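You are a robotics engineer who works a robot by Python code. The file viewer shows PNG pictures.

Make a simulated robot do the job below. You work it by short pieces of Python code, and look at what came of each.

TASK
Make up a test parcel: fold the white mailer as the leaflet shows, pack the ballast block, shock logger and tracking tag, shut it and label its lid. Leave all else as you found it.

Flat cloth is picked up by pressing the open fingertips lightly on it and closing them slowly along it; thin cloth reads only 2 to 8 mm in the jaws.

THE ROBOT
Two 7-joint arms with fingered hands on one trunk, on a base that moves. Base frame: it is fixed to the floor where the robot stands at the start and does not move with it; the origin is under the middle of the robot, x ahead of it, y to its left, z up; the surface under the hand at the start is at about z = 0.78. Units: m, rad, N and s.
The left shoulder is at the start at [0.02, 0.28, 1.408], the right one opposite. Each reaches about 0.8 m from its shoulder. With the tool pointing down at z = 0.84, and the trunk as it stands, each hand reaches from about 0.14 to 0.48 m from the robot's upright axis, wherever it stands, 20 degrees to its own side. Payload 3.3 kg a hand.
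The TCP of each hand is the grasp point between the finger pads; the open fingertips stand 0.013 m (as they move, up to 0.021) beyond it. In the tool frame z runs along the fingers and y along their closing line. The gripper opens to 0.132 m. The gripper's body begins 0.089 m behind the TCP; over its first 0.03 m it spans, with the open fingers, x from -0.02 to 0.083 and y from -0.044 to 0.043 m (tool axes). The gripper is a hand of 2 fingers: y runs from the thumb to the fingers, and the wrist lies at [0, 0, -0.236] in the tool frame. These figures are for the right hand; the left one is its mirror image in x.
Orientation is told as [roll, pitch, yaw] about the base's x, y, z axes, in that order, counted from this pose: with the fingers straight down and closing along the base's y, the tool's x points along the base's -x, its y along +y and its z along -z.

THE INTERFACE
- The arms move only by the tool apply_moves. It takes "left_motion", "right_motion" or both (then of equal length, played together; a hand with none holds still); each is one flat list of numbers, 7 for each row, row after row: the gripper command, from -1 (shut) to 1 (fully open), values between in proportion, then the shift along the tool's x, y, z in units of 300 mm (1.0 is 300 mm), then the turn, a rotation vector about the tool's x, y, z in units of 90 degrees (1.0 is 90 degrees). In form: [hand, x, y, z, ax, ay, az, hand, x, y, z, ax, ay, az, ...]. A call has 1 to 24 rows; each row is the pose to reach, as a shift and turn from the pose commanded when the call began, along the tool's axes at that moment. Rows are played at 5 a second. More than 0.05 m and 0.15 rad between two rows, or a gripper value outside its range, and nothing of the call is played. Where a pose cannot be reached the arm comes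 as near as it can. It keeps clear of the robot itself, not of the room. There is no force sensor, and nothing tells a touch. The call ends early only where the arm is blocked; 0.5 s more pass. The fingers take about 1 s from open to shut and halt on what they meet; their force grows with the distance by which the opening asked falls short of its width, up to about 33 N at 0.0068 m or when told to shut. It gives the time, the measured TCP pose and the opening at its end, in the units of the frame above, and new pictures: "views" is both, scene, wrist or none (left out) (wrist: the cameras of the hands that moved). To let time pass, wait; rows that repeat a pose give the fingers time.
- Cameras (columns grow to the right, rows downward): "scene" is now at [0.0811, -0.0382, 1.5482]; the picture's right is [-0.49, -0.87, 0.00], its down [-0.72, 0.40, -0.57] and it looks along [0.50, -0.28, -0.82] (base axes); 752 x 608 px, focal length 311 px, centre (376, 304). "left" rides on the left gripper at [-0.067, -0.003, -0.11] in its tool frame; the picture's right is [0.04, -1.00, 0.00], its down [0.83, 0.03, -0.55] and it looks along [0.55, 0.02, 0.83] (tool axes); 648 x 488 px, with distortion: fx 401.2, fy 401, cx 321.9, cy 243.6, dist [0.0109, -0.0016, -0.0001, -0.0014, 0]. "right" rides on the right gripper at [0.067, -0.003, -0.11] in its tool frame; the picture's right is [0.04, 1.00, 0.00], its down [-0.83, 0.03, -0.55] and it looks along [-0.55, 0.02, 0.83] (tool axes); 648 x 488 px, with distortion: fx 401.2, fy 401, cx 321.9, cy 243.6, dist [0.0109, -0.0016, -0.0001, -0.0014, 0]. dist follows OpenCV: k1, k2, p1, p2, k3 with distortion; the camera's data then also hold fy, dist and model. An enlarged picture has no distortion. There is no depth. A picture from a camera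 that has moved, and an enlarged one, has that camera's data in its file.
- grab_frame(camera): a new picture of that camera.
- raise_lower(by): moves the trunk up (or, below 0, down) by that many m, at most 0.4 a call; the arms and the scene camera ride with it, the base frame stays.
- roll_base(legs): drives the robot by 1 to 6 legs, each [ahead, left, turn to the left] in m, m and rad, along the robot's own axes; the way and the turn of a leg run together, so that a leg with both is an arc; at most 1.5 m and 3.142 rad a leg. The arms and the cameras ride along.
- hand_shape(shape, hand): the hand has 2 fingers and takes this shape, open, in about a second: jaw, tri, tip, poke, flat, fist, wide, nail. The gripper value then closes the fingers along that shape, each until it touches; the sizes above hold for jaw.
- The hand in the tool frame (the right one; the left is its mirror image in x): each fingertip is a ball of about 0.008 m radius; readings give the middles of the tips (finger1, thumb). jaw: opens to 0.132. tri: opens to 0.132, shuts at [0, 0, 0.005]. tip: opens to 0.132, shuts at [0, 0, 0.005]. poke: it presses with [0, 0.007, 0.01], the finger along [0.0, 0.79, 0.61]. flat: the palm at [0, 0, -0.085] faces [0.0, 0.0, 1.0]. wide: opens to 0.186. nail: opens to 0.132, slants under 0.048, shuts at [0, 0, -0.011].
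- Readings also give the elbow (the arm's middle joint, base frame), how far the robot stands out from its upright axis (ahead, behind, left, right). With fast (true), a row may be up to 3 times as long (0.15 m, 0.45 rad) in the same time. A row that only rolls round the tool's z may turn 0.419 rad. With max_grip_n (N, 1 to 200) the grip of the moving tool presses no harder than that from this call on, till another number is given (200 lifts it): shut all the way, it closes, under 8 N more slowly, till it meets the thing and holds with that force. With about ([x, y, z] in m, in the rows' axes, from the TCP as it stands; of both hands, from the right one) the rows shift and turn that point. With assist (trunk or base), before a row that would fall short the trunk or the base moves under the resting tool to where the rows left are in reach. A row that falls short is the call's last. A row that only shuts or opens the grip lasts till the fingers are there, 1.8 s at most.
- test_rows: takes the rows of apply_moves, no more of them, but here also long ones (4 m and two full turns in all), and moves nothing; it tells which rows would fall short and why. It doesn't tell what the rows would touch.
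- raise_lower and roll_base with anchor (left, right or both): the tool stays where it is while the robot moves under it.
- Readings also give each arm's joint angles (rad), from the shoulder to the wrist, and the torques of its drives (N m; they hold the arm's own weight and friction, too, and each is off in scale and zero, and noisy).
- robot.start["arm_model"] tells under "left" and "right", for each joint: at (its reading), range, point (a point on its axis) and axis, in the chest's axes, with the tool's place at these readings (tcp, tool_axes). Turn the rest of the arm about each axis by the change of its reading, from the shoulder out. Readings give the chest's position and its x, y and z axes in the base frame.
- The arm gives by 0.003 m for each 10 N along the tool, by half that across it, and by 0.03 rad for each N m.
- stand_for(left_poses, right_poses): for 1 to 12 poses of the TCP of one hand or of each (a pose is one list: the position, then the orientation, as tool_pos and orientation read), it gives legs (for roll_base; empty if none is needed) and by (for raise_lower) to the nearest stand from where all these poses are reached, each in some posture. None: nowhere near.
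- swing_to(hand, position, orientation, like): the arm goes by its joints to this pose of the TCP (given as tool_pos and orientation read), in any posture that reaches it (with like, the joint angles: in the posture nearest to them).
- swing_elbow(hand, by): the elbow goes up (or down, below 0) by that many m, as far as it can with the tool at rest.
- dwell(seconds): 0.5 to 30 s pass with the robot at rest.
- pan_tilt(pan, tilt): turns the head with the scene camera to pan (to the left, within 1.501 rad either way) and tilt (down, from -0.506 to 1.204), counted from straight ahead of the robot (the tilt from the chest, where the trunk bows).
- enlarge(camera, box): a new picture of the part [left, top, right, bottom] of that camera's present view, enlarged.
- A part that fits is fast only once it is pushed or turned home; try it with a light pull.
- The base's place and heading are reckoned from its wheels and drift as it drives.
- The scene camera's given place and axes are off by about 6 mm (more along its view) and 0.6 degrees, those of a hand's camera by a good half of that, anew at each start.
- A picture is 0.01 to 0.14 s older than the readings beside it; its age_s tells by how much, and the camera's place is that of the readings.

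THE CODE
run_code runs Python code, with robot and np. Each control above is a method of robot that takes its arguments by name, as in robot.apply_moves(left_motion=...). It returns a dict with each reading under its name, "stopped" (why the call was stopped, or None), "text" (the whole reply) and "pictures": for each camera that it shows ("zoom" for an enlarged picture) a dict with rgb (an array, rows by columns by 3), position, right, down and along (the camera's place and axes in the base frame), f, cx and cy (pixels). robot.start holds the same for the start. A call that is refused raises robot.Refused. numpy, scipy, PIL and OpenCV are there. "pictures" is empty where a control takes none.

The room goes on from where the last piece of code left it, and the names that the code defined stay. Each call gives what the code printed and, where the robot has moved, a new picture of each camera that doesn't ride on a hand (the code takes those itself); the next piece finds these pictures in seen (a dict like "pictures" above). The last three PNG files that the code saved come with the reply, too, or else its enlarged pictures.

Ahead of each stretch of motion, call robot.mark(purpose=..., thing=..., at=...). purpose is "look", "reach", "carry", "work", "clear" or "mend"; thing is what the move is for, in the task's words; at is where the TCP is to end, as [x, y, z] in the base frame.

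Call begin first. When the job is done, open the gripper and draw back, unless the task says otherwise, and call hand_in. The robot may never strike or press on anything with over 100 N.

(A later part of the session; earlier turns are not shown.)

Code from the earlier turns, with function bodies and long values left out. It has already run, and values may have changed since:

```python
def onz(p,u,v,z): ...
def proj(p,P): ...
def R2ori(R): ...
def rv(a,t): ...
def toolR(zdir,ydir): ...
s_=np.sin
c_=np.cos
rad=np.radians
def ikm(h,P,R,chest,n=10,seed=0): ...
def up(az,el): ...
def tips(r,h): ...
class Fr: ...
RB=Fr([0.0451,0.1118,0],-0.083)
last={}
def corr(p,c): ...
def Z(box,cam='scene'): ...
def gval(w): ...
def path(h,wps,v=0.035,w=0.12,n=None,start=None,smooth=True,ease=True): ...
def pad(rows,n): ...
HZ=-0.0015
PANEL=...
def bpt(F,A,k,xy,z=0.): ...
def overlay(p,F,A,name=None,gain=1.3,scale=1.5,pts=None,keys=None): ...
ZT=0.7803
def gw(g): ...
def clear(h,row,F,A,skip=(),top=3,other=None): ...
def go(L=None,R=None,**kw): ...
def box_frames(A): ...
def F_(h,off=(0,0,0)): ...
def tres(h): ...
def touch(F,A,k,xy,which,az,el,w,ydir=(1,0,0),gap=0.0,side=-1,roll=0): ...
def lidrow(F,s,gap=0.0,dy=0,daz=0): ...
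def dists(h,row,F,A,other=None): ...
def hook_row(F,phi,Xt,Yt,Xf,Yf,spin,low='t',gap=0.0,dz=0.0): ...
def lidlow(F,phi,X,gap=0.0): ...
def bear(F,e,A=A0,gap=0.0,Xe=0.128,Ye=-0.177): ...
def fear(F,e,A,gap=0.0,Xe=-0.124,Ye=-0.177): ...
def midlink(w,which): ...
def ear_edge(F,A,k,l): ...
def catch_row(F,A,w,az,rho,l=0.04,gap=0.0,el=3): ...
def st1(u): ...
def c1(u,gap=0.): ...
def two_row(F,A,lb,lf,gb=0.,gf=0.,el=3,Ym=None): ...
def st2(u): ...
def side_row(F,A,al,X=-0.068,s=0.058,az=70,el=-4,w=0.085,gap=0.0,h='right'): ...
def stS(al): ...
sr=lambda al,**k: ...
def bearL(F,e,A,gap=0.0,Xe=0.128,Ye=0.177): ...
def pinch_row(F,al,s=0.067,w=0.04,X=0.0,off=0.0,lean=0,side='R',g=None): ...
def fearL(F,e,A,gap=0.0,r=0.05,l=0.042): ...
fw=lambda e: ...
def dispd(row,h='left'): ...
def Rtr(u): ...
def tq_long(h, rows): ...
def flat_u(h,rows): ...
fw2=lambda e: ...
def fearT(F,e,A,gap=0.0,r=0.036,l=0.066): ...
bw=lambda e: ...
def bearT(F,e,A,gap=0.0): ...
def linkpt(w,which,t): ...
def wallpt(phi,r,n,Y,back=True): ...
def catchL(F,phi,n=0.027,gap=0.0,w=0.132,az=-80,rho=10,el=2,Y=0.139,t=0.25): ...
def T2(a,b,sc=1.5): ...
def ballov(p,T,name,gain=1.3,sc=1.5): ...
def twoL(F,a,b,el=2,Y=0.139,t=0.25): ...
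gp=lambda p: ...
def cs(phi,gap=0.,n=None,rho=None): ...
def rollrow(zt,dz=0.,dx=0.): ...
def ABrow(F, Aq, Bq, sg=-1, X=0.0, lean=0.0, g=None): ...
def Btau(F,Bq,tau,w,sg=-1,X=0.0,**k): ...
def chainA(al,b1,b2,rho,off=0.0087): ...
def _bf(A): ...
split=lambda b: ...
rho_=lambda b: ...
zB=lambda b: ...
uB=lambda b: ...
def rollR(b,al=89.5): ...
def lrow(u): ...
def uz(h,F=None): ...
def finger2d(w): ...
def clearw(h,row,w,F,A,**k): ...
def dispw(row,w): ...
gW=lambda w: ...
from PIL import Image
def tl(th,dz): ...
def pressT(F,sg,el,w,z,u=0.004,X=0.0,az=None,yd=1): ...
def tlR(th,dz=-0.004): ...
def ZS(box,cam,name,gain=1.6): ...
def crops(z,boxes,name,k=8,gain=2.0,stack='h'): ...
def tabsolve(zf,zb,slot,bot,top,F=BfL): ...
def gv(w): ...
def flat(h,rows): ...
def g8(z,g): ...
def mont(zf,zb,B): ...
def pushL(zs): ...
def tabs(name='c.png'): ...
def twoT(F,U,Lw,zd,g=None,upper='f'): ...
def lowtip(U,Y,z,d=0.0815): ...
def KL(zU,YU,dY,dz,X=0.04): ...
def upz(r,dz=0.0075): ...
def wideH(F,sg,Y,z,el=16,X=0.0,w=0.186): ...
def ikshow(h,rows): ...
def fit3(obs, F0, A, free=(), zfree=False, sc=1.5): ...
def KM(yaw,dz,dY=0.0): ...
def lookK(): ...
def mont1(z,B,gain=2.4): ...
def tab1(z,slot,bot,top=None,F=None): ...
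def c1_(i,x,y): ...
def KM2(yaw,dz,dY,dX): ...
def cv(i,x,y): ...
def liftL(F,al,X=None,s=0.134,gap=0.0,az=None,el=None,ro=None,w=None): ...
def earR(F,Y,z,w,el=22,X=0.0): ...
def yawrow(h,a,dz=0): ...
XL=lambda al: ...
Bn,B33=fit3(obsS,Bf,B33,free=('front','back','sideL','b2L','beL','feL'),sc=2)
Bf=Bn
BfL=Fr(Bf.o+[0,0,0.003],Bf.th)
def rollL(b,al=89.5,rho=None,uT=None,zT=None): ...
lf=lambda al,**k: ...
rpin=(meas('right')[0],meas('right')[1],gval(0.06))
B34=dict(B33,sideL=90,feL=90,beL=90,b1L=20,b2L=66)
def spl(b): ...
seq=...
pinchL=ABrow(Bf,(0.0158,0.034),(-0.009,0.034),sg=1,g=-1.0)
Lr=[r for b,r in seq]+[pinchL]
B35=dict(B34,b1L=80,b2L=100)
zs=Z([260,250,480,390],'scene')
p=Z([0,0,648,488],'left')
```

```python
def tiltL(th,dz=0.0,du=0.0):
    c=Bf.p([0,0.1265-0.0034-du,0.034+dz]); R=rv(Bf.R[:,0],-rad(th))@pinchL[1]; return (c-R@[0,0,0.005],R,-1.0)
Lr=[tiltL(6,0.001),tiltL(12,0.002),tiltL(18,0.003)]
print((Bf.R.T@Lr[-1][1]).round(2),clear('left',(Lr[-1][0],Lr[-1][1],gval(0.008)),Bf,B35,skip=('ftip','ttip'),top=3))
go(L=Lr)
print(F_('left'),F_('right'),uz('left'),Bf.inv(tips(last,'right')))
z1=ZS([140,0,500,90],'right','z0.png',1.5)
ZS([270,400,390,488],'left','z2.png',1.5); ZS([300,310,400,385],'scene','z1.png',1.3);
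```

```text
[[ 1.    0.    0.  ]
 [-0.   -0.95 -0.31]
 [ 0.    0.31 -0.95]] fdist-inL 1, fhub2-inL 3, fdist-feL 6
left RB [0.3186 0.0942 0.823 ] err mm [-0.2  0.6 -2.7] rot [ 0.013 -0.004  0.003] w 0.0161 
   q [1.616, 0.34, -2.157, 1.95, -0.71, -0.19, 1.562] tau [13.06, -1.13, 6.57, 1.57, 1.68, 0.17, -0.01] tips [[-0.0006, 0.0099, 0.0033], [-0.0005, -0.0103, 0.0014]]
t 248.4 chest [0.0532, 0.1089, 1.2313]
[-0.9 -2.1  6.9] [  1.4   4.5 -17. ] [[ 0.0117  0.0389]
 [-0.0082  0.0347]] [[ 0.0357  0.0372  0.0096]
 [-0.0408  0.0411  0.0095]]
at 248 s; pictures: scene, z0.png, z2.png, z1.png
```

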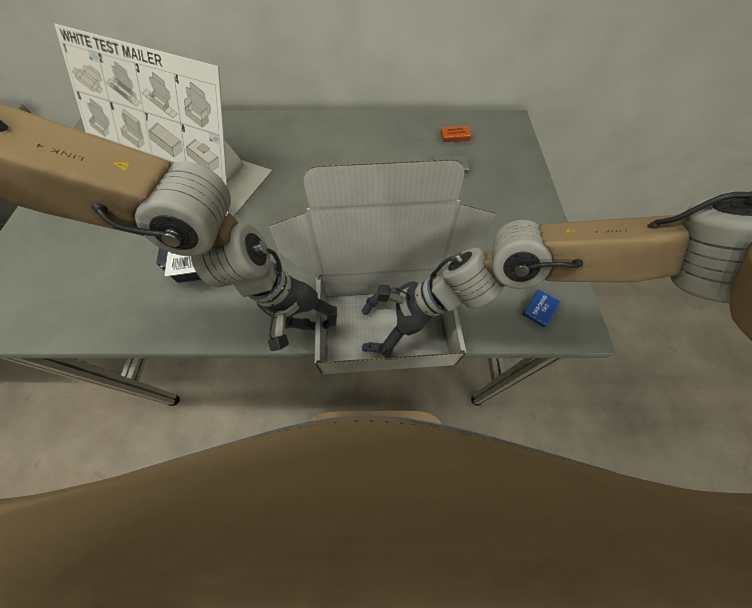

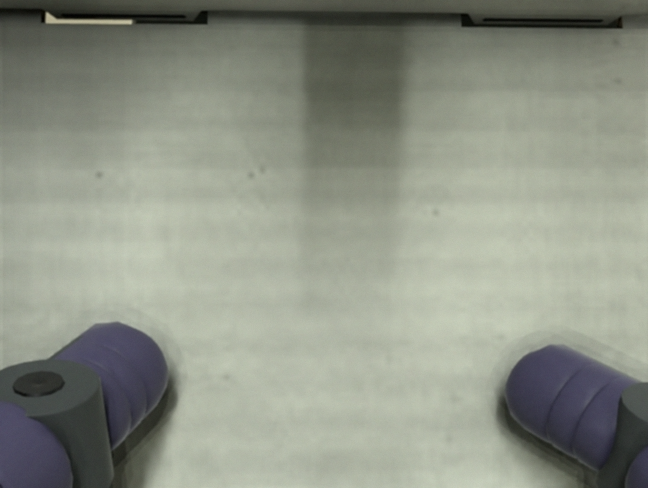

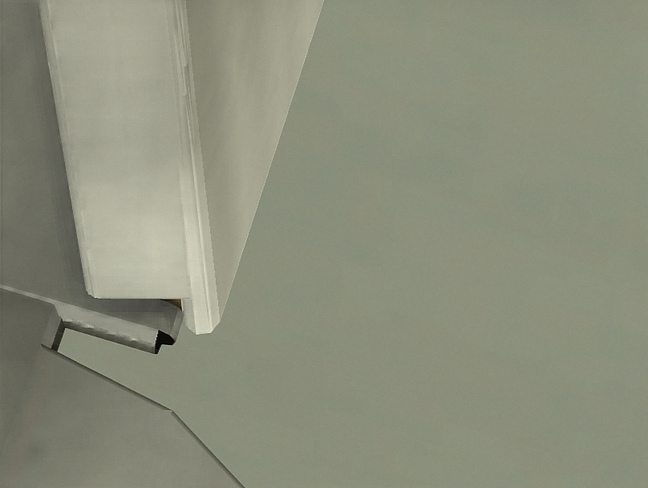

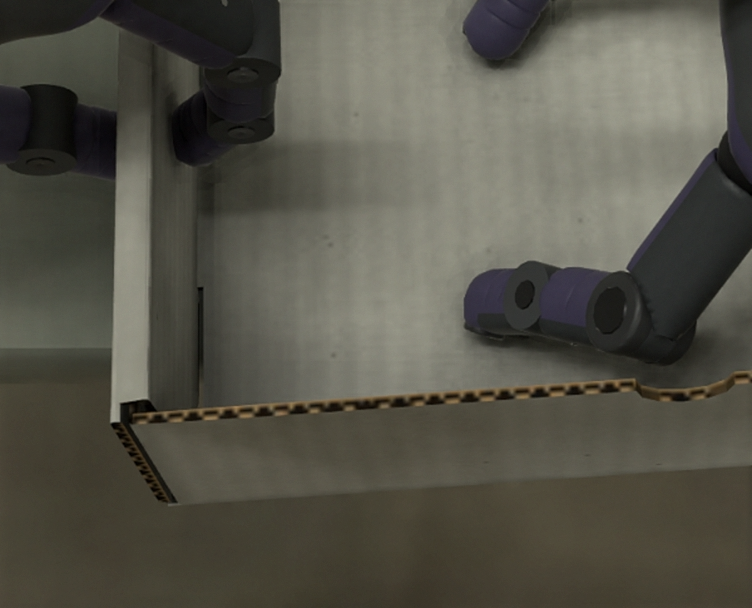

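```python
B35=dict(B34,b1L=72,b2L=108)
def pressR(z,u,el=30,w=0.065,X=0.001): return earR(Bf,0.1265-u,z,w,el=el,X=X)
wpR=[earR(Bf,0.04,0.03,0.06,el=47,X=-0.001),earR(Bf,0.075,0.092,0.065,el=35,X=0),pressR(0.098,0.015),pressR(0.089,0.0068)]
Rr=path('right',wpR,v=0.03)
Lr=pad([tiltL(17,0.0005,-0.001),tiltL(14,0.0,-0.001),tiltL(11,-0.0005,-0.001),tiltL(9,-0.001,-0.001)],len(Rr))
for l,r_1 in zip(Lr,Rr): print(Bf.inv(r_1[0]).round(3),clear('right',r_1,Bf,B35,top=3,other=(l[0],l[1],gval(0.008))))
```

```text
[-0.002  0.038  0.021] thub1-front 9, ftip-base 10, ttip-base 10
[-0.001  0.046  0.048] thub1-front 13, tmid-front 17, fhub1-lid 19
[-0.     0.06   0.074] fhub1-lid 20, thub2-front 24, fmid-lid 25
[0.    0.08  0.092] ttip-other fhub1 20, fhub1-lid 21, fmid-lid 26
[0.001 0.105 0.097] ttip-inL 13, ftip-inL 13, ftip-spL 13
[0.001 0.115 0.091] ftip-inL 5, ttip-inL 5, ftip-spL 5
at 248 s; pictures: none, as the robot has not moved
```

```python
robot.mark(purpose='reach',thing='top of the left inner wall of the mailer',at=list(Rr[-1][0]))
go(L=Lr,R=Rr,max_grip_n=7.5)
print(F_('left'),F_('right'),uz('left'),uz('right'))
p=Z([170,40,410,488],'left'); Image.fromarray(g8(p,1.3)).save('l.png')
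ZS([190,240,460,360],'right','z1.png',1.6);
```

```text
left RB [0.319  0.0927 0.8236] err mm [ 0.3 -1.2  1.8] rot [-0.001 -0.     0.001] w 0.0137 
   q [1.641, 0.185, -2.147, 1.874, -0.857, -0.134, 1.691] tau [10.85, -1.38, 3.6, -0.04, 0.36, -0.06, 0.02] tips [[0.0007, 0.0112, 0.0034], [0.0002, -0.0099, 0.0027]]
right RB [0.3214 0.0841 0.8763] err mm [ 1.1 -0.3  0.9] rot [ 0.005 -0.001 -0.   ] w 0.0639 
   q [1.108, 0.367, -1.74, 1.648, -0.318, 0.07, 2.539] tau [8.55, -0.95, 3.7, 3.27, 0.89, 0.21, -0.03] tips [[-0.0002, 0.0406, 0.0051], [0.0003, -0.0412, 0.0046]]
t 250.7 chest [0.0548, 0.1084, 1.2347]
[ 0.3 -0.9 -3.1] [-0.7  3.5 -3. ] [[ 0.0145  0.0381]
 [-0.0065  0.0355]] [[0.0072 0.0897]
 [0.0074 0.0903]]
at 251 s; pictures: scene, l.png, z1.png
```

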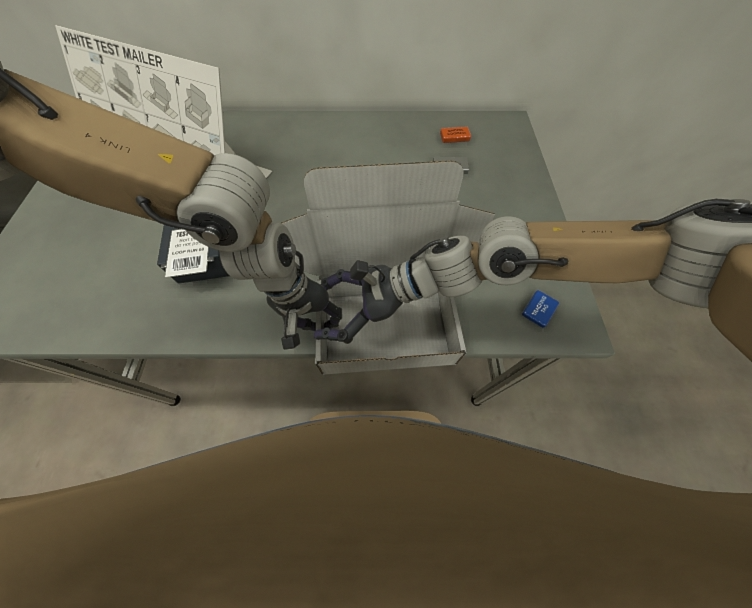

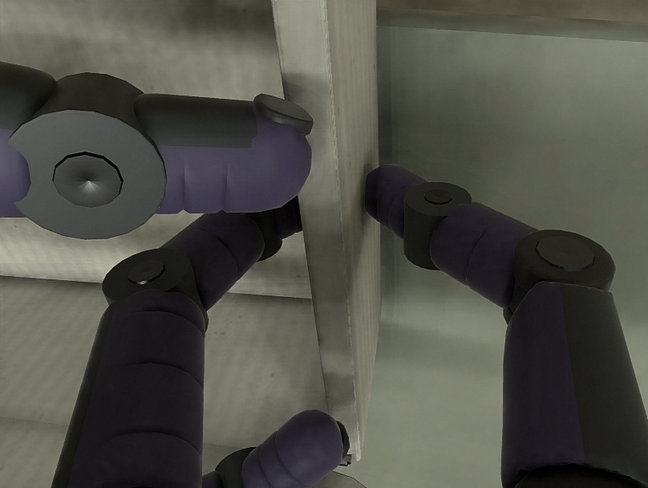

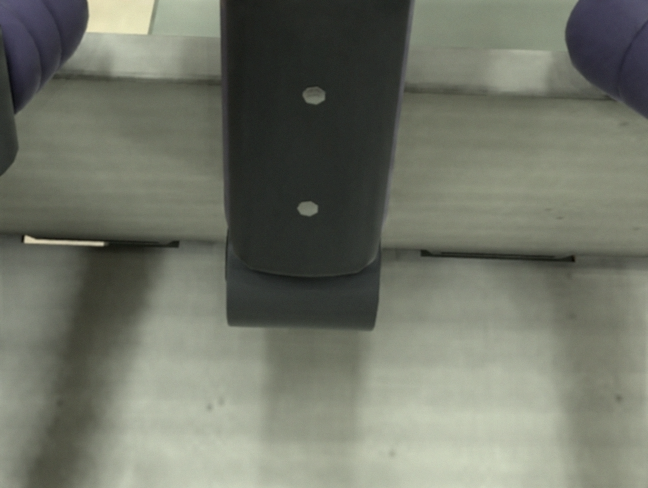

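```python
e_in=[Bf.inv(onz(p,u,v,Bf.o[2]+0.0765)) for u,v in ((275,20),(322,370))]; print([(round(e[0],3),round(0.1265-e[1],4)) for e in e_in])
T_=tips(last,'right'); print([proj(p,t).round(0) for t in T_])
bal=[Bf.inv(onz(p,u,v,t[2])) for (u,v),t in zip(((312,440),(266,165)),T_)]; print([(round(e[0],3),round(0.1265-e[1],4)) for e in bal])
du=float(np.mean([0.1265-e[1] for e in e_in])-0.0012-np.mean([0.1265-e[1] for e in bal])); print('du',du)
du=float(np.clip(du,-0.003,0.003)); u0=0.0068+du
Rr=[pressR(z,u0+d) for z,d in ((0.084,0),(0.078,0.0006),(0.072,0.0016),(0.066,0.0028))]
Lr=[tiltL(9,dz,-0.001) for dz in (-0.001,-0.001,-0.002,-0.003)]
robot.mark(purpose='work',thing='top of the left inner wall of the mailer',at=list(Rr[-1][0]))
try: go(L=Lr,R=Rr)
except RuntimeError as e: print(e)
def tabsR():
    print(F_('left'),F_('right'),uz('left').tolist(),uz('right').tolist())
    zf=Z([185,275,285,315],'right'); zb=Z([350,280,450,320],'right')
    Image.fromarray(np.concatenate([g8(zf,1.7),g8(zb,2.1)],1)).save('c.png'); ZS([270,400,390,488],'left','z2.png',1.5); return zf,zb
zf,zb=tabsR()
```

```text
[(np.float64(-0.06), np.float64(0.0059)), (np.float64(0.025), np.float64(0.0059))]
[array([312., 455.]), array([258., 179.])]
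[(np.float64(0.035), np.float64(0.0064)), (np.float64(-0.042), np.float64(0.0056))]
du -0.001336351867134107
!! None []
left RB [0.3171 0.0934 0.8214] err mm [-1.6 -0.5  1.6] rot [ 0.001 -0.002  0.003] w 0.0141 
   q [1.634, 0.182, -2.149, 1.862, -0.853, -0.134, 1.684] tau [9.71, -1.73, 3.06, 0.04, 0.45, 0.12, -0.02] tips [[0.0007, 0.0112, 0.0034], [0.0, -0.0118, 0.003]]
right RB [0.3215 0.0864 0.8655] err mm [ 1.1  3.3 13.1] rot [0.031 0.005 0.001] w 0.0645 
   q [1.072, 0.353, -1.74, 1.585, -0.291, 0.119, 2.499] tau [3.99, 3.26, -3.39, -6.62, -3.61, -2.24, -0.33] tips [[-0.0009, 0.039, 0.0049], [0.0001, -0.0411, 0.0042]]
short at rows 0-4
[-0.3 -1.6 -6.4] [  1.   -3.6 -19.7] [[0.0136, 0.0359], [-0.0092, 0.0327]] [[0.0054, 0.0784], [0.0056, 0.0798]]
at 252 s; pictures: scene, c.png, z2.png
```

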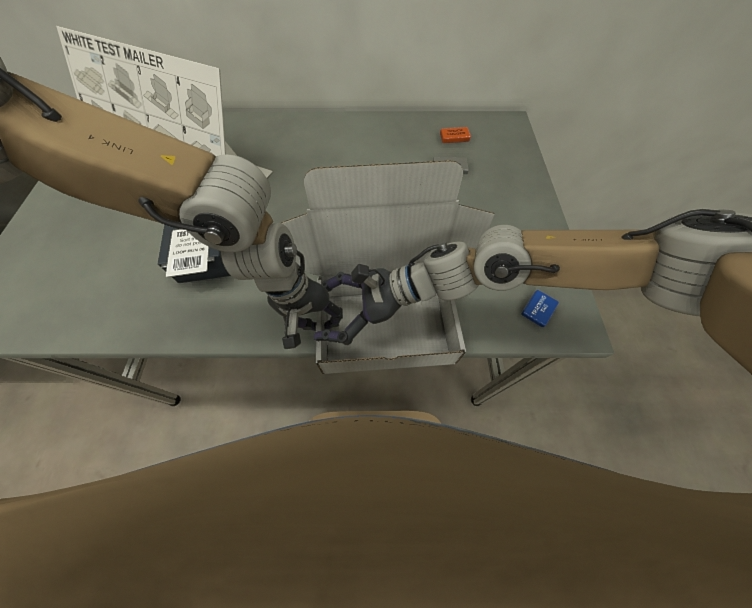

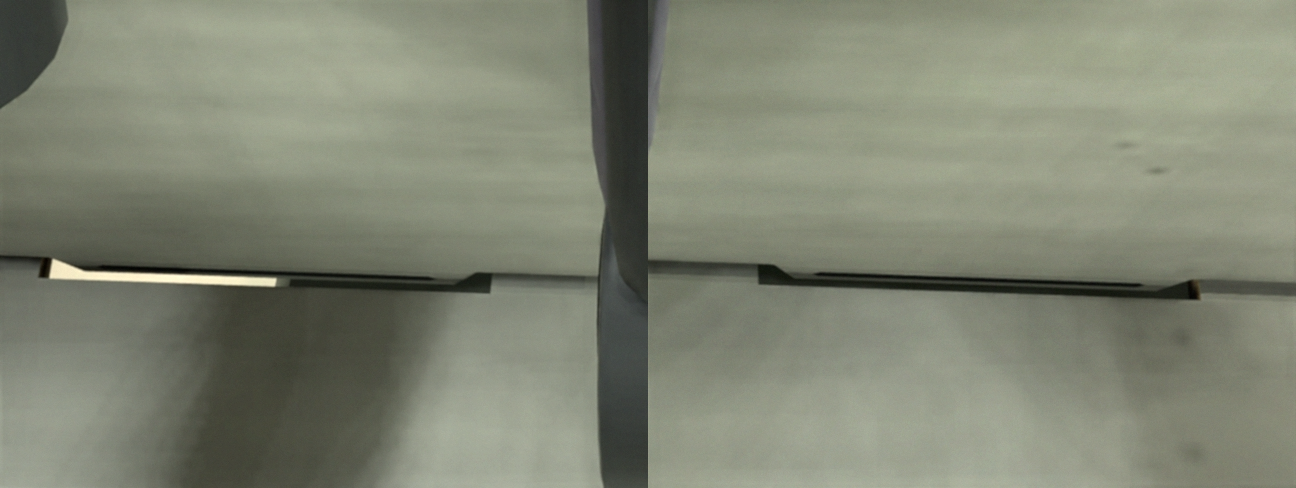

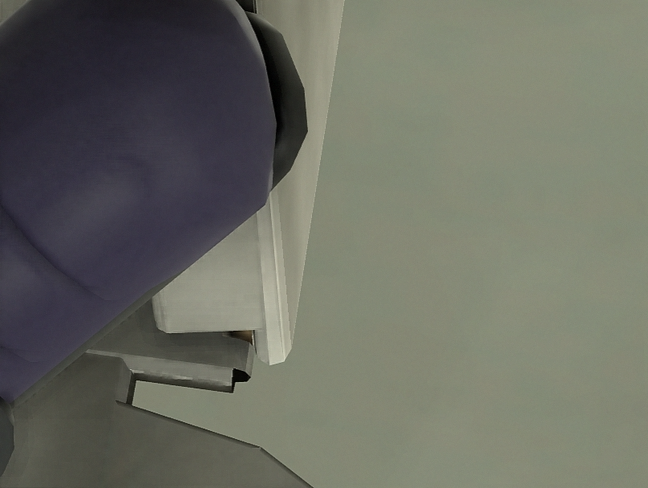

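```python
Rr=[pressR(z,u0+d) for z,d in ((0.062,0.004),(0.059,0.005))]
try: go(R=Rr)
except RuntimeError as e: print(e)
zf,zb=tabsR()
Bx=[(25,245,100,295),(430,258,505,308),(100,250,175,300),(485,265,560,315)]; mont(zf,zb,Bx)
```

```text
!! None []
right RB [0.3216 0.0861 0.8653] err mm [ 1.   5.2 19.9] rot [ 0.045  0.005 -0.   ] w 0.0644 
   q [1.059, 0.354, -1.738, 1.571, -0.279, 0.14, 2.489] tau [0.43, 6.44, -7.49, -12.44, -6.3, -3.84, -0.42] tips [[-0.0009, 0.039, 0.0049], [0.0, -0.0403, 0.0051]]
short at rows 0-2
[-0.8 -1.2 -4.4] [  1.9  -8.5 -29.7] [[0.0136, 0.0356], [-0.0092, 0.0324]] [[0.0057, 0.0783], [0.0051, 0.0791]]
at 253 s; pictures: scene, z2.png, c.png
```

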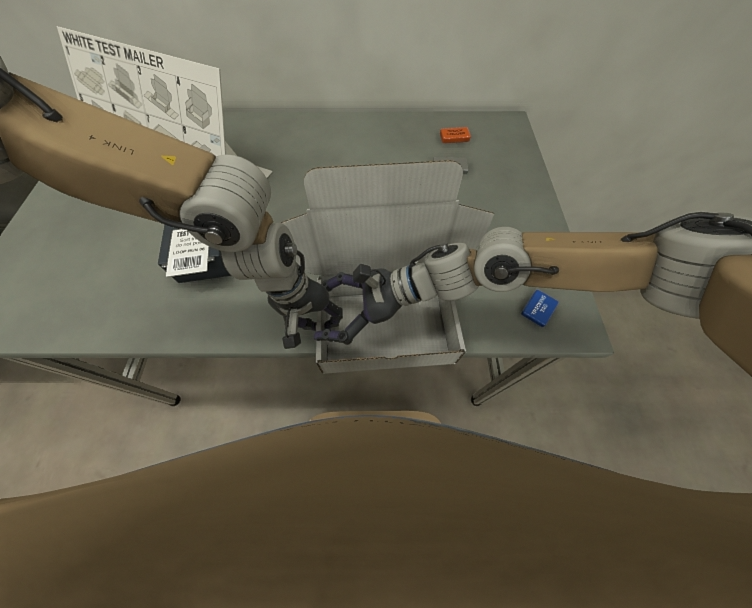

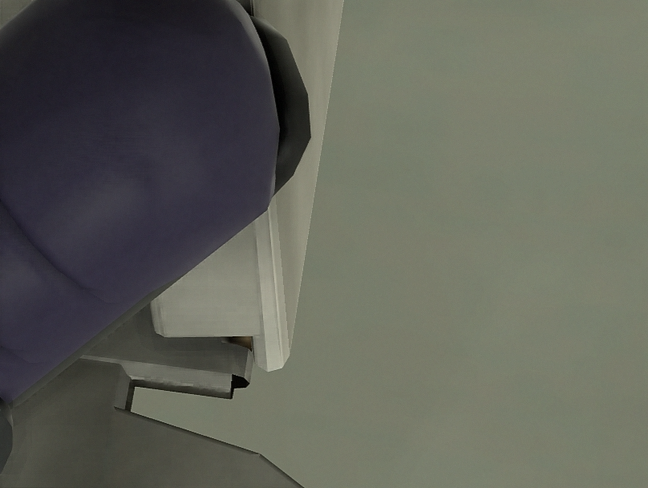

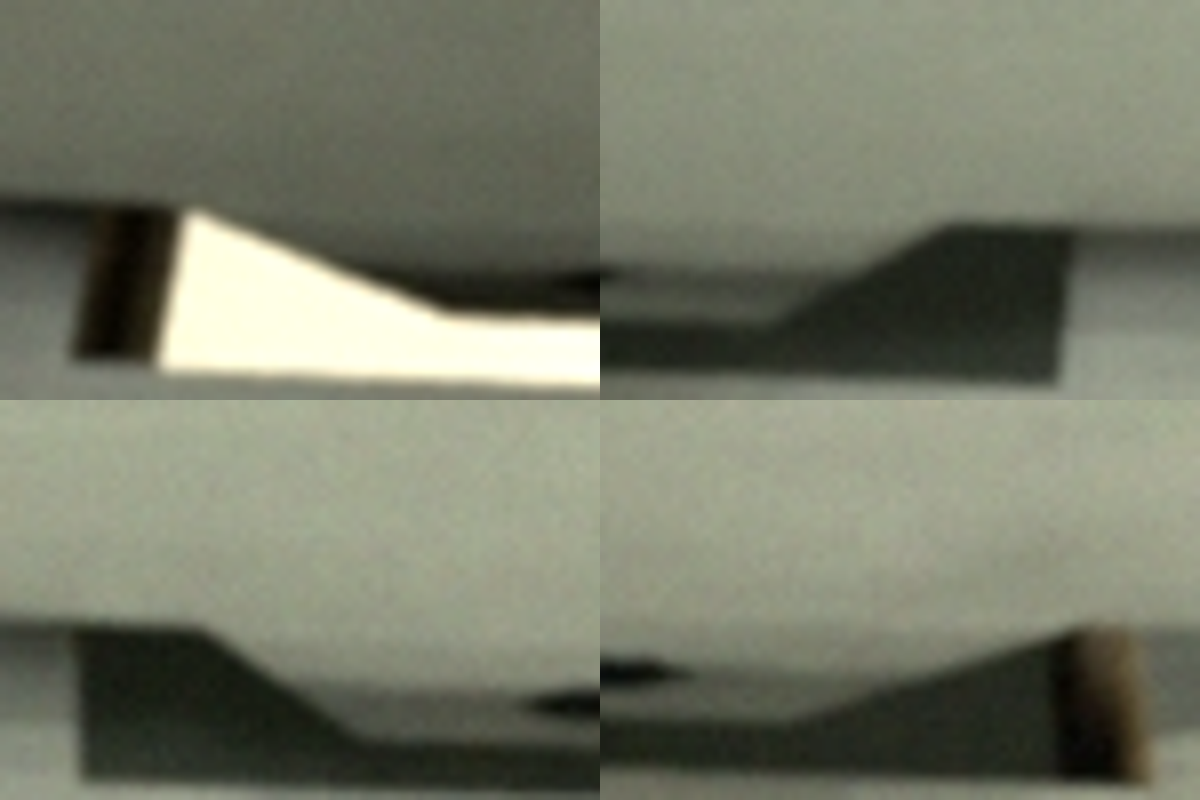

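```python
tabsolve(zf,zb,[cv(0,68,363),cv(1,1057,384),cv(2,83,780),cv(3,1152,783)],[cv(0,446,315),cv(1,772,327),cv(2,356,740),cv(3,792,721)],[cv(0,195,208),cv(1,948,225),cv(2,202,629),cv(3,1088,624)],F=BfL)
ZS([425,300,475,370],'scene','z1.png',1.8);
```

```text
slots [[-0.0573, 0.1148], [-0.0243, 0.1148], [0.0267, 0.1147], [0.0597, 0.1147]] sep 0.08402936339251368
bottom h mm -1.6 d mm [-1.18 -1.04 -1.07 -1.07] len [0.0273 0.0274] dx -0.01
top h mm 1.1 d mm [-1.12 -1.09 -1.1  -1.12] len [0.0309 0.0312] dx 0.11
at 253 s; pictures: z1.png
```

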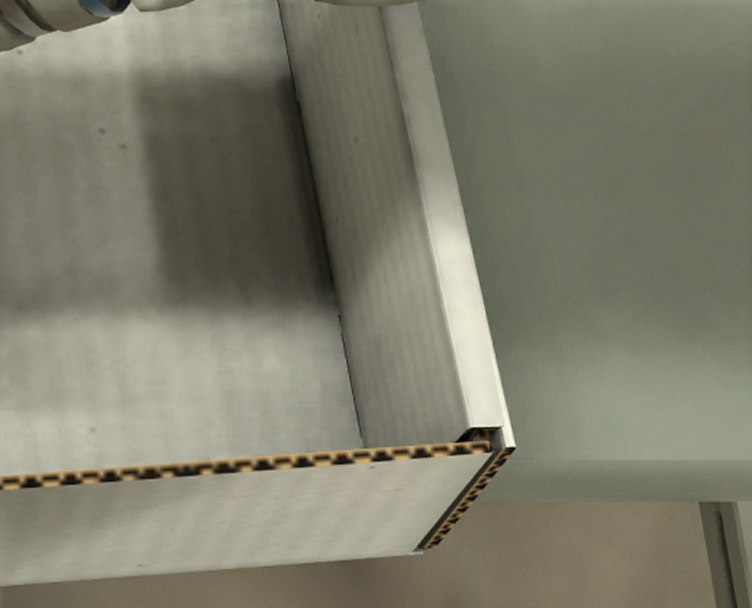

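```python
print(np.array(PANEL['dustL']).round(4).tolist(),np.array(PANEL['tuck']).round(4).tolist())
zi=ZS([420,115,490,180],'scene','z0.png',1.2); zt_=ZS([505,280,575,340],'scene','z1.png',1.2)
print(last['text'][-420:])
def grasp(F,x,y,z,el,az=0,yaw=None,h='right',w=0.1):
    R=F.r(toolR(up(az,el),[-s_(rad(az)),c_(rad(az)),0])); return (F.p([x,y,z]),R,gval(w))
def pose6(r): return [float(v) for v in r[0]]+[float(v) for v in R2ori(r[1])]
for el in (25,40,60,90):
    a=grasp(RB,0.92,-0.245,ZT+0.013,el); b=grasp(RB,0.80,-0.215,ZT+0.01,el)
    for nm,ps in(('logger',[a]),('ballast',[b])):
        try: r=robot.stand_for(right_poses=[pose6(q) for q in ps]); print(el,nm,r['text'].replace('\n',' | ')[:260])
        except Exception as e: print(el,nm,e)
```

```text
[[0.157, 0.115], [0.16, 0.13], [0.175, 0.148], [0.2, 0.166], [0.225, 0.179], [0.285, 0.179], [0.307, 0.115]] [[0.314, -0.11], [0.362, -0.11], [0.375, -0.104], [0.381, -0.092], [0.381, 0.092], [0.375, 0.104], [0.362, 0.11], [0.314, 0.11]]
 -6.3, -3.84, -0.42]
right_elbow: [0.2823, -0.2642, 1.0878]
right joints allow a turn about the tool's z of: [1.222, -5.934]
trunk travel left (down, up): [-0.515, 0.246]
robot x, y, heading: [0.0451, 0.1118, -0.083]
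stands out: [0.393, 0.3, 0.373, 0.42]
chest position: [0.0499, 0.1099, 1.2335]
chest axes: [[0.9966, -0.0811, -0.0173], [0.0812, 0.9967, 0.0004], [0.0172, -0.0018, 0.9998]]
head pan, tilt: [0.002, 1.098]
25 logger legs: [[0.075, -0.075, 0.0], [0.0, 0.0, 1.047]] | by: -0.1
25 ballast legs: [[0.075, 0.075, 0.0]] | by: -0.3
40 logger legs: [[0.075, -0.075, 0.0], [0.0, 0.0, 1.047]] | by: -0.1
40 ballast legs: [[0.0, 0.0, 0.524]] | by: -0.2
60 logger legs: [[0.075, -0.075, 0.0], [0.0, 0.0, 1.047]] | by: -0.1
60 ballast legs: [[0.075, 0.0, 0.0], [0.0, 0.0, 0.524]] | by: -0.1
90 logger legs: None | by: None
90 ballast legs: [[0.075, -0.075, 0.0], [0.0, 0.0, 1.047]] | by: -0.1
at 253 s; pictures: scene, z0.png, z1.png
```

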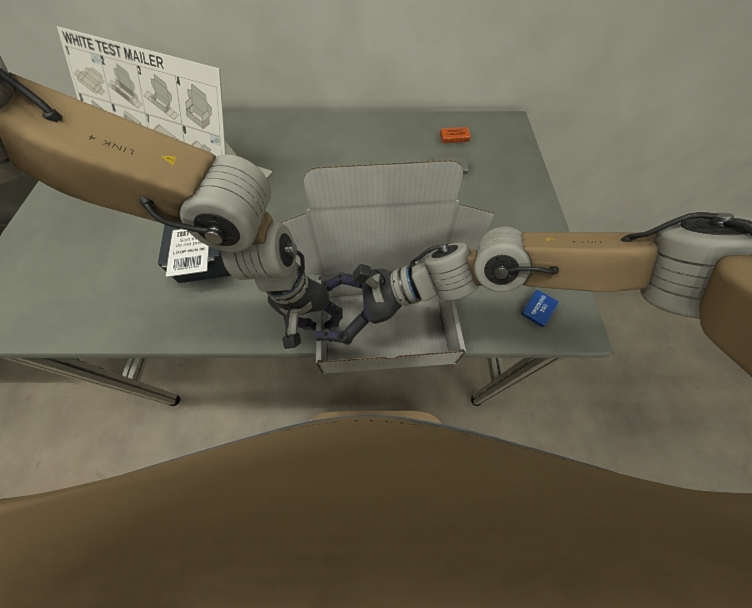

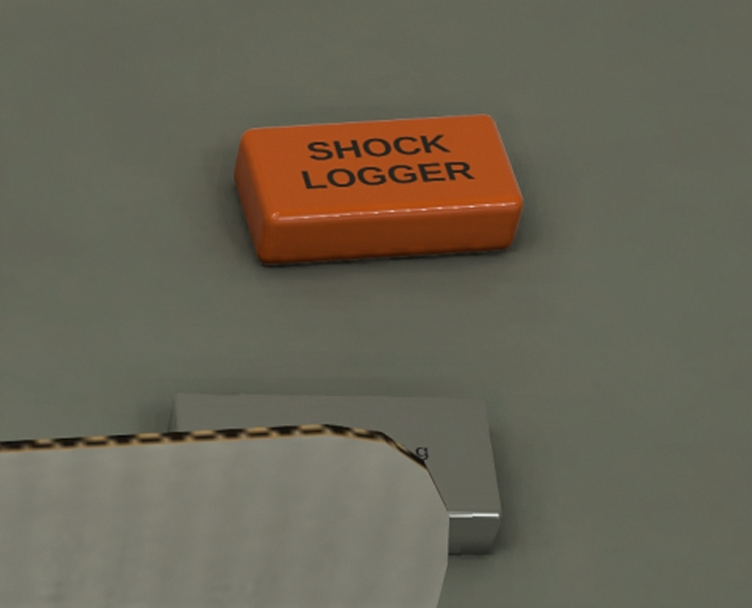

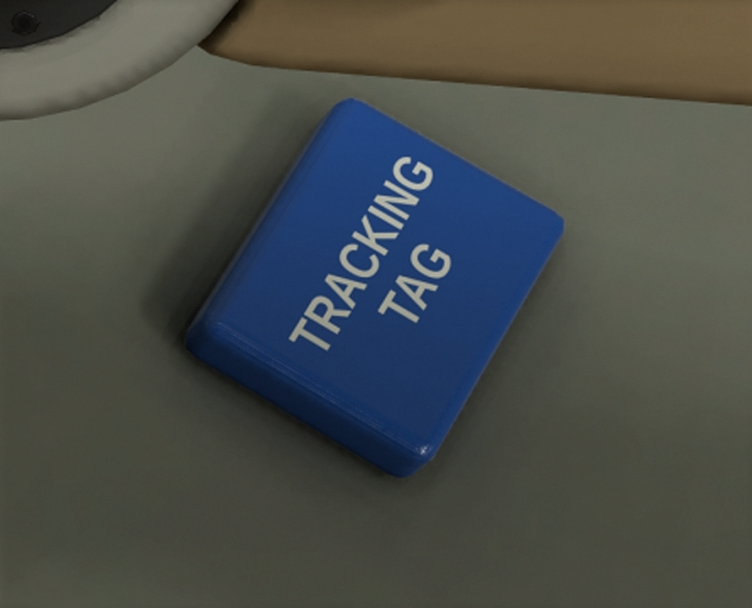

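```python
import inspect
print(PANEL)
ps=robot.grab_frame(camera='scene')['pictures']['scene']
Image.fromarray(ps['rgb']).resize((1128,912),Image.BICUBIC).save('s.png')
pl=robot.grab_frame(camera='left')['pictures']['left']; pr=robot.grab_frame(camera='right')['pictures']['right']
Image.fromarray(pl['rgb']).save('l.png'); Image.fromarray(pr['rgb']).save('r.png')
```

```text
{'base': [(-0.082, -0.1265), (0.082, -0.1265), (0.082, 0.1265), (-0.082, 0.1265)], 'front': [(-0.082, -0.1235), (-0.154, -0.1235), (-0.154, 0.1235), (-0.082, 0.1235)], 'back': [(0.082, -0.1235), (0.155, -0.1235), (0.155, 0.1235), (0.082, 0.1235)], 'lid': [(0.155, -0.115), (0.314, -0.115), (0.314, 0.115), (0.155, 0.115)], 'tuck': [(0.314, -0.11), (0.362, -0.11), (0.375, -0.104), (0.381, -0.092), (0.381, 0.092), (0.375, 0.104), (0.362, 0.11), (0.314, 0.11)], 'feL': [(-0.0855, 0.1235), (-0.0855, 0.195), (-0.09, 0.2), (-0.137, 0.2), (-0.149, 0.175), (-0.152, 0.1235)], 'beL': [(0.0855, 0.1235), (0.0855, 0.195), (0.09, 0.2), (0.137, 0.2), (0.149, 0.175), (0.152, 0.1235)], 'dustL': [(0.157, 0.115), (0.16, 0.13), (0.175, 0.148), (0.2, 0.166), (0.225, 0.179), (0.285, 0.179), (0.307, 0.115)], 'sideL': [(-0.083, 0.1265), (-0.083, 0.2), (0.083, 0.2), (0.083, 0.1265)], 'spL': [(-0.079, 0.2), (-0.079, 0.2068), (0.079, 0.2068), (0.079, 0.2)], 'inL': [(-0.079, 0.2068), (-0.0755, 0.277), (0.0755, 0.277), (0.079, 0.2068)], 'feR': [(-0.0855, -0.1235), (-0.0855, -0.195), (-0.09, -0.2), (-0.137, -0.2), (-0.149, -0.175), (-0.152, -0.1235)], 'beR': [(0.0855, -0.1235), (0.0855, -0.195), (0.09, -0.2), (0.137, -0.2), (0.149, -0.175), (0.152, -0.1235)], 'dustR': [(0.157, -0.115), (0.16, -0.13), (0.175, -0.148), (0.2, -0.166), (0.225, -0.179), (0.285, -0.179), (0.307, -0.115)], 'sideR': [(-0.083, -0.1265), (-0.083, -0.2), (0.083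, -0.2), (0.083, -0.1265)], 'spR': [(-0.079, -0.2), (-0.079, -0.2068), (0.079, -0.2068), (0.079, -0.2)], 'inR': [(-0.079, -0.2068), (-0.0755, -0.277), (0.0755, -0.277), (0.079, -0.2068)]}
at 253 s; pictures: s.png, l.png, r.png
```

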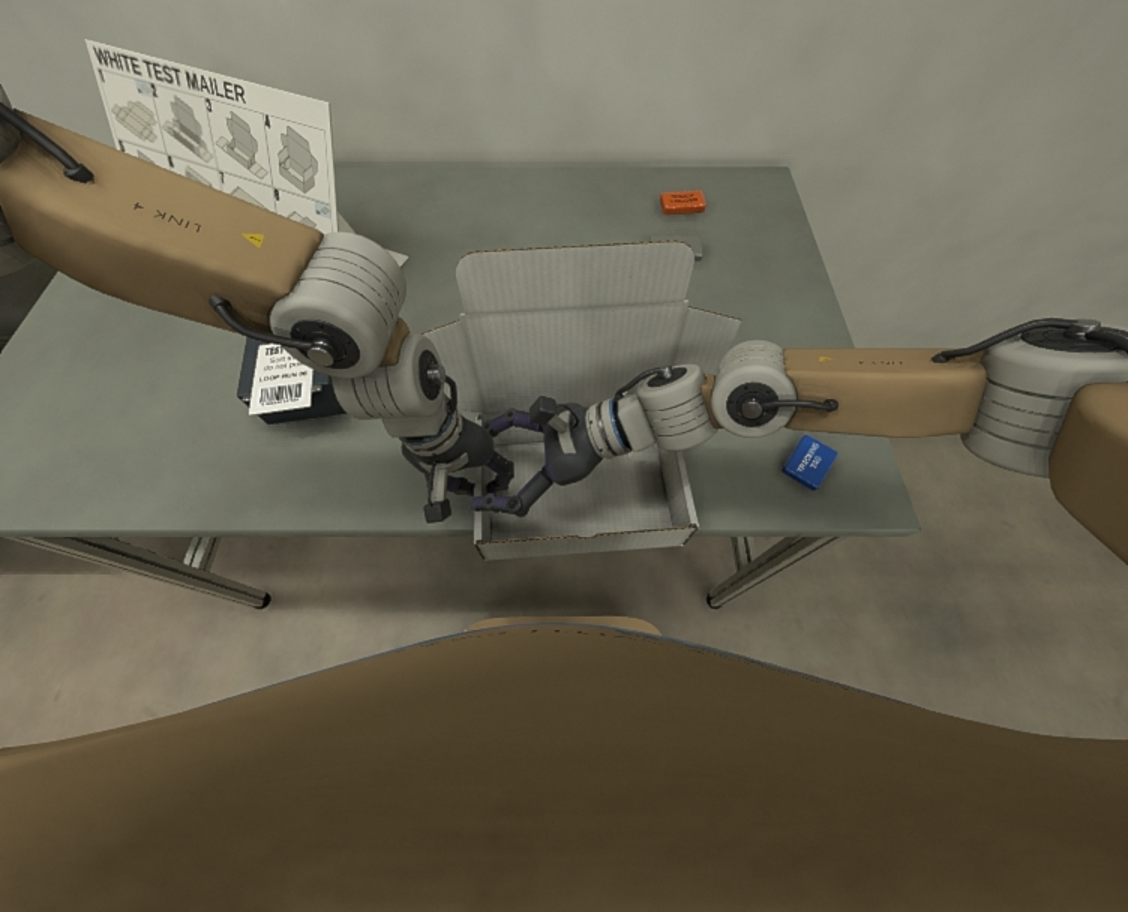

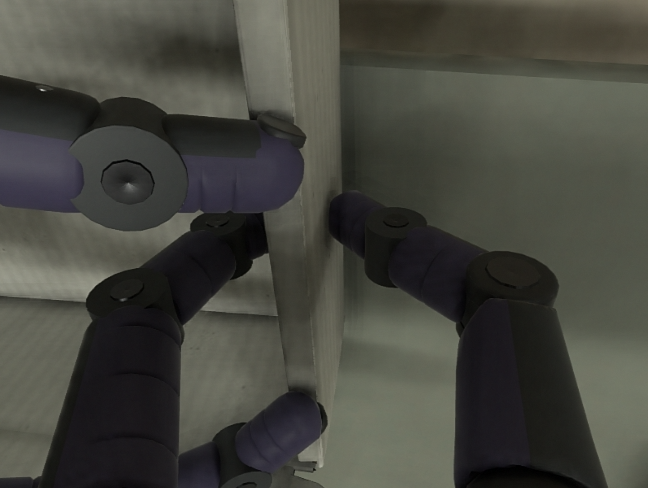

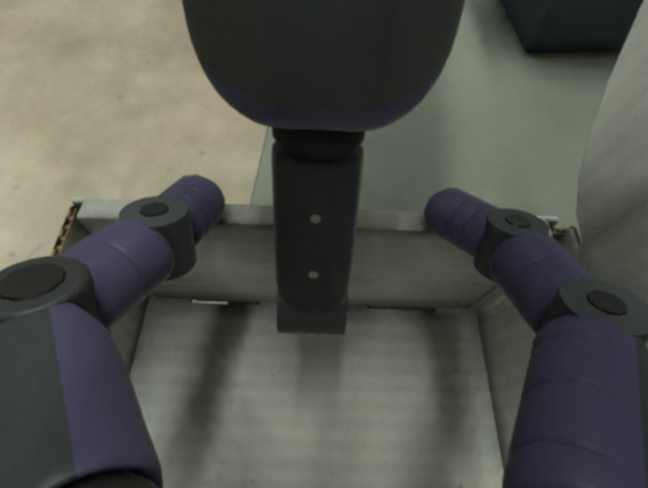

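```python
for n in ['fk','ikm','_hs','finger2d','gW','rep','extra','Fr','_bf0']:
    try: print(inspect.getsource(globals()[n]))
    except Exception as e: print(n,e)
am=robot.start['arm_model']['right']; print(am)
print({k:v for k,v in last.items() if k not in('text','pictures')})
pc=corr(ps,'scene')
for uv in [(713,602),(266,601),(740,540),(200,540)]:
    print(uv,RB.inv(onz(pc,uv[0]/1.5,uv[1]/1.5,0.0)))
ZS([430,330,630,480],'scene','a.png',1.8)
```

```text
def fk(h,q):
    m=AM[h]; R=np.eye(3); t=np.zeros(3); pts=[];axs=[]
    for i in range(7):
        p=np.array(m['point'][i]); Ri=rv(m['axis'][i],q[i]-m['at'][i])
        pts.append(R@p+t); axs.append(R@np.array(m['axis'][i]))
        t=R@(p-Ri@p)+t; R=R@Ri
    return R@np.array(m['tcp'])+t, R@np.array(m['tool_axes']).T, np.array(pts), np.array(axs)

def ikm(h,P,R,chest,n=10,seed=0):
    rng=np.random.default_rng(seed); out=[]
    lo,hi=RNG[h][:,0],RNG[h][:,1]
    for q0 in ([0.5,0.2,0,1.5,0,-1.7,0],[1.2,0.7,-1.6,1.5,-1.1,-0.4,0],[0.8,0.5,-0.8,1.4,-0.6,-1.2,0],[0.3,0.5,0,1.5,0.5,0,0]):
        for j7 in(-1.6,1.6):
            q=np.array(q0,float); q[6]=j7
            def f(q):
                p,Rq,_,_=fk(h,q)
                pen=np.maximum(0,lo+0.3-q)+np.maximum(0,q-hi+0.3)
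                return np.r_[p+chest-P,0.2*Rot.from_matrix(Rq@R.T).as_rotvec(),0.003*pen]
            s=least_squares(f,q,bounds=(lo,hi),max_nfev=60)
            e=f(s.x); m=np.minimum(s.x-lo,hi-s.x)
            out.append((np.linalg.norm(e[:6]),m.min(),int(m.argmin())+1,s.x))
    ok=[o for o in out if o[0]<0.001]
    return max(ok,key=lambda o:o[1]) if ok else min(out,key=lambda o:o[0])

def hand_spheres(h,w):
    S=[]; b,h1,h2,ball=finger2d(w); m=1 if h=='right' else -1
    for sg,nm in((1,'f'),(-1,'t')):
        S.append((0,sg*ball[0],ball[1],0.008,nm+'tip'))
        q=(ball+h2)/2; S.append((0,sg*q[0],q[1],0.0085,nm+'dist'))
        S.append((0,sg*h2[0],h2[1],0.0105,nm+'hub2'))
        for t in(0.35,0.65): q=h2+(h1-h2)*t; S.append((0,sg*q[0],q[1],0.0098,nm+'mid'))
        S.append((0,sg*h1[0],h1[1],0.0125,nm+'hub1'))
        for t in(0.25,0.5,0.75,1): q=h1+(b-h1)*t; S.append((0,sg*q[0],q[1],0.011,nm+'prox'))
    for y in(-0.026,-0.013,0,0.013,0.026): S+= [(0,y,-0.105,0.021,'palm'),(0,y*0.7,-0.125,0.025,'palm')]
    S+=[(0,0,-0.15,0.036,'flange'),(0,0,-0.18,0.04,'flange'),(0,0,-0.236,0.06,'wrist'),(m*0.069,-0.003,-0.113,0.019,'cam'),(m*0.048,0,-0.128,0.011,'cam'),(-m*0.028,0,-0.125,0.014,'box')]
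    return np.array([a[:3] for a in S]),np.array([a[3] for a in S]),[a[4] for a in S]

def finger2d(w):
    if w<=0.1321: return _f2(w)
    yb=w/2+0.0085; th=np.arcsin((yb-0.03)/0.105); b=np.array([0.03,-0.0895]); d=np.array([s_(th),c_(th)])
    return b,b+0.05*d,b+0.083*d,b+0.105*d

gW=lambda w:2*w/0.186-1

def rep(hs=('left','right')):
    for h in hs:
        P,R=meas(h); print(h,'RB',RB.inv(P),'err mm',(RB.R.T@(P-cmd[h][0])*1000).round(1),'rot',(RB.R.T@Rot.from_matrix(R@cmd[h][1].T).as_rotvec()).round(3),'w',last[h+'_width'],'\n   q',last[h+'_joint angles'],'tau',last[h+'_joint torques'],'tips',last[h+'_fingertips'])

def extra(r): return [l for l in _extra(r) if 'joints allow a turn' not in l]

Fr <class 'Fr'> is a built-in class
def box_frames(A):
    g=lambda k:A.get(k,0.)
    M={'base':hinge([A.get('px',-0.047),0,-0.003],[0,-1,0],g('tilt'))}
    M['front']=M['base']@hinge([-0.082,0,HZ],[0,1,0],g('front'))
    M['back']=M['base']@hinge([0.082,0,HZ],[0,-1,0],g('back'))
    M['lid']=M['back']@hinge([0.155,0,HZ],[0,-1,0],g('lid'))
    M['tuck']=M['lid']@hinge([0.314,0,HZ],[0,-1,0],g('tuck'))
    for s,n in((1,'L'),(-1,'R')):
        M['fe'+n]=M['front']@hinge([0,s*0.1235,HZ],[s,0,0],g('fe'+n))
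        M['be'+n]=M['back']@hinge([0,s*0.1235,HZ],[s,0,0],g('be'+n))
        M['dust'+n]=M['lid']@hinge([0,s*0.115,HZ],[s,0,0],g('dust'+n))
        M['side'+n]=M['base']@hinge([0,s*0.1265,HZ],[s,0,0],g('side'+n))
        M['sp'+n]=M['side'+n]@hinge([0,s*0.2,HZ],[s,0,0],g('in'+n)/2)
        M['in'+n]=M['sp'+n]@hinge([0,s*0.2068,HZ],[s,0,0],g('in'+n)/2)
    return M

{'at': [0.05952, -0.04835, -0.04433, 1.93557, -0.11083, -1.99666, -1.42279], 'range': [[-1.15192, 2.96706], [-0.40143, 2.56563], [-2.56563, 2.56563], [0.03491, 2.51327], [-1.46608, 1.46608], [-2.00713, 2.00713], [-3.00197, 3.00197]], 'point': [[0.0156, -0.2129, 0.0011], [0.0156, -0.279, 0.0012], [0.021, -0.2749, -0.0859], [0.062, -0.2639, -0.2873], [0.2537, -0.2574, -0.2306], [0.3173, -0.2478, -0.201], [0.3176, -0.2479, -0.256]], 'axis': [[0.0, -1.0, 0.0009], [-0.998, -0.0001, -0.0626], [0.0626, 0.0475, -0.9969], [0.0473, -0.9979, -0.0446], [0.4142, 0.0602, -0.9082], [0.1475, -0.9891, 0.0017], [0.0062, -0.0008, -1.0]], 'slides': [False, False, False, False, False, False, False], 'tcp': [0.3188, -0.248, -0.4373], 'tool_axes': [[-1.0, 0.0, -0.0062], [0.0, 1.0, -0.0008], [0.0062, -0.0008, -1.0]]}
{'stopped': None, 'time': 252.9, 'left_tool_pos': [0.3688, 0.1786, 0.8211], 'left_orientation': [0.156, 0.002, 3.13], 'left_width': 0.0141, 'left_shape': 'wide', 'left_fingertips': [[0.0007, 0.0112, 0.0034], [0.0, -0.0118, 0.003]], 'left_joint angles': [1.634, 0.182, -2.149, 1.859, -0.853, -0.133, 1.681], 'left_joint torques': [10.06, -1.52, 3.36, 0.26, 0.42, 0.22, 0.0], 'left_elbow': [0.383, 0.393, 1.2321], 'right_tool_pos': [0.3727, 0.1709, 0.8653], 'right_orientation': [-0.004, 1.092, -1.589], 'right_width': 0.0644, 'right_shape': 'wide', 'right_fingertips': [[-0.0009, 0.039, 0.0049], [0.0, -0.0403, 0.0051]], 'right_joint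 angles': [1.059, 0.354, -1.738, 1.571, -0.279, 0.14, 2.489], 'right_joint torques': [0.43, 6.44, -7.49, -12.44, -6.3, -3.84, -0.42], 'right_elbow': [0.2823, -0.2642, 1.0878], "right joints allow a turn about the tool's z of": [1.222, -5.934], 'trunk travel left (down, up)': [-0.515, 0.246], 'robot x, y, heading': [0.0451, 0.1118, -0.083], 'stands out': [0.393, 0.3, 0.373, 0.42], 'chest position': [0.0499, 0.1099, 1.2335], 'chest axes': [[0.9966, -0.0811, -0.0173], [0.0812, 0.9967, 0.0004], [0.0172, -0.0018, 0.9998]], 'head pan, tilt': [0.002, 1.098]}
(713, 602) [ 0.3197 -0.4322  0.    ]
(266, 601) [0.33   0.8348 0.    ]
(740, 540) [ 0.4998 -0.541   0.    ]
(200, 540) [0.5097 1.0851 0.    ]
at 253 s; pictures: a.png
```

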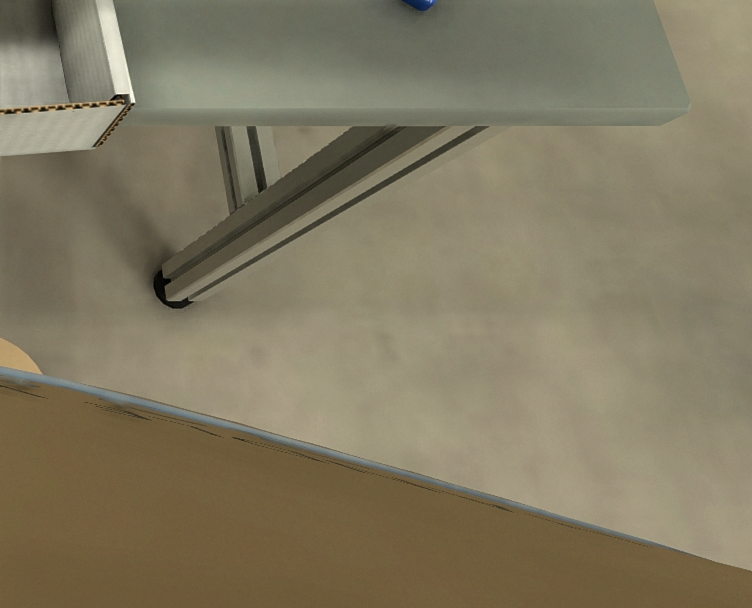

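```python
B36=dict(B35); B36.update(b1L=82,b2L=98)
def panelT(F,A,k):
    M=box_frames(A)[k]; return F.p(M[:3,3]),F.R@M[:3,:3]
def flapP(h,F,A,th=55,s=0.105,r=0.05,tw=0,g=-1.0,back=0.0):
    sg=1 if h=='left' else -1; k='dust'+h[0].upper(); o,Q=panelT(F,A,k)
    c=o+Q@[0.155+s,sg*(0.115+r),HZp]; S=Q[:,0]; Rr=Q[:,1]*sg
    z=-Rr*c_(rad(th))-S*s_(rad(th)); cam=Rr*s_(rad(th))-S*c_(rad(th)); x=cam*(-sg); R=np.stack([x,np.cross(z,x),z],1)
    R=rv(S*sg,rad(tw))@R
    return (c-R@[0,0,0.005+back],R,g)
print('HZ',HZ); HZp=0.0
def Ain(**k): A=dict(B36); A.update(k); return A
def ikstand(h,row,base,zc):
    S=Fr(RB.p([base[0],base[1],0]),RB.th+rad(base[2])); P=S.inv(row[0]); R=S.R.T@row[1]
    o=ikm(h,P,R,np.array([0.005,0,zc])); return o
for bx in(0.40,0.45,0.50):
  Ft=Fr(RB.p([bx,0,Bf.o[2]]),RB.th)
  for zc in(1.233,1.13):
    out=[]
    for al,ph,th in((0,0,55),(45,0,55),(95,0,55),(95,25,60),(95,45,65)):
        A=Ain(dustR=al,dustL=al,lid=ph+4); o=ikstand('right',flapP('right',Ft,A,th),(0,0,0),zc); out.append('%.3f m%.2f j%d'%o[:3])
    print(bx,zc,out,o[3].round(2))
print(Bf.o,ZT, bpt(Bf,Ain(lid=4),'lid',(0.155,0))-Bf.o)
for z in(0.2,0.3): print(z,[RB.inv(onz(pc,u/1.5,v/1.5,z)).round(3) for u,v in((470,628),(490,618),(640,617),(660,633))])
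```

```text
HZ -0.0015
0.4 1.233 ['0.000 m0.31 j5', '0.000 m0.30 j5', '0.000 m0.30 j5', '0.000 m0.15 j6', '0.000 m0.30 j5'] [-0.21 -0.   -1.04  1.99  1.17 -0.33 -1.89]
0.4 1.13 ['0.000 m0.30 j5', '0.000 m0.30 j5', '0.000 m0.30 j5', '0.001 m0.00 j5', '0.000 m0.12 j2'] [-0.27 -0.28 -1.01  2.33  1.24 -0.39 -2.49]
0.45 1.233 ['0.000 m0.30 j5', '0.000 m0.33 j5', '0.000 m0.30 j5', '0.000 m0.30 j6', '0.000 m0.36 j2'] [-0.1  -0.04 -0.92  1.89  1.07 -0.42 -1.83]
0.45 1.13 ['0.000 m0.30 j5', '0.000 m0.30 j5', '0.000 m0.30 j5', '0.000 m0.11 j2', '0.000 m0.12 j2'] [-0.08 -0.28 -0.9   2.2   1.26 -0.53 -2.41]
0.5 1.233 ['0.005 m0.04 j3', '0.000 m0.44 j5', '0.000 m0.30 j5', '0.000 m0.45 j6', '0.000 m0.36 j2'] [ 0.06 -0.04 -0.9   1.74  1.02 -0.51 -1.71]
0.5 1.13 ['0.002 m0.03 j3', '0.000 m0.30 j5', '0.000 m0.30 j5', '0.000 m0.25 j2', '0.000 m0.25 j6'] [ 1.31  0.36 -1.89  2.09 -0.05 -1.76  0.44]
[0.3687 0.0541 0.7839] 0.7803 [ 0.0855 -0.0012  0.0713]
0.2 [array([0.229, 0.212, 0.2  ]), array([0.251, 0.166, 0.2  ]), array([ 0.251, -0.191,  0.2  ]), array([ 0.215, -0.235,  0.2  ])]
0.3 [array([0.216, 0.192, 0.3  ]), array([0.237, 0.151, 0.3  ]), array([ 0.237, -0.176,  0.3  ]), array([ 0.204, -0.216,  0.3  ])]
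at 253 s; pictures: none, as the robot has not moved
```

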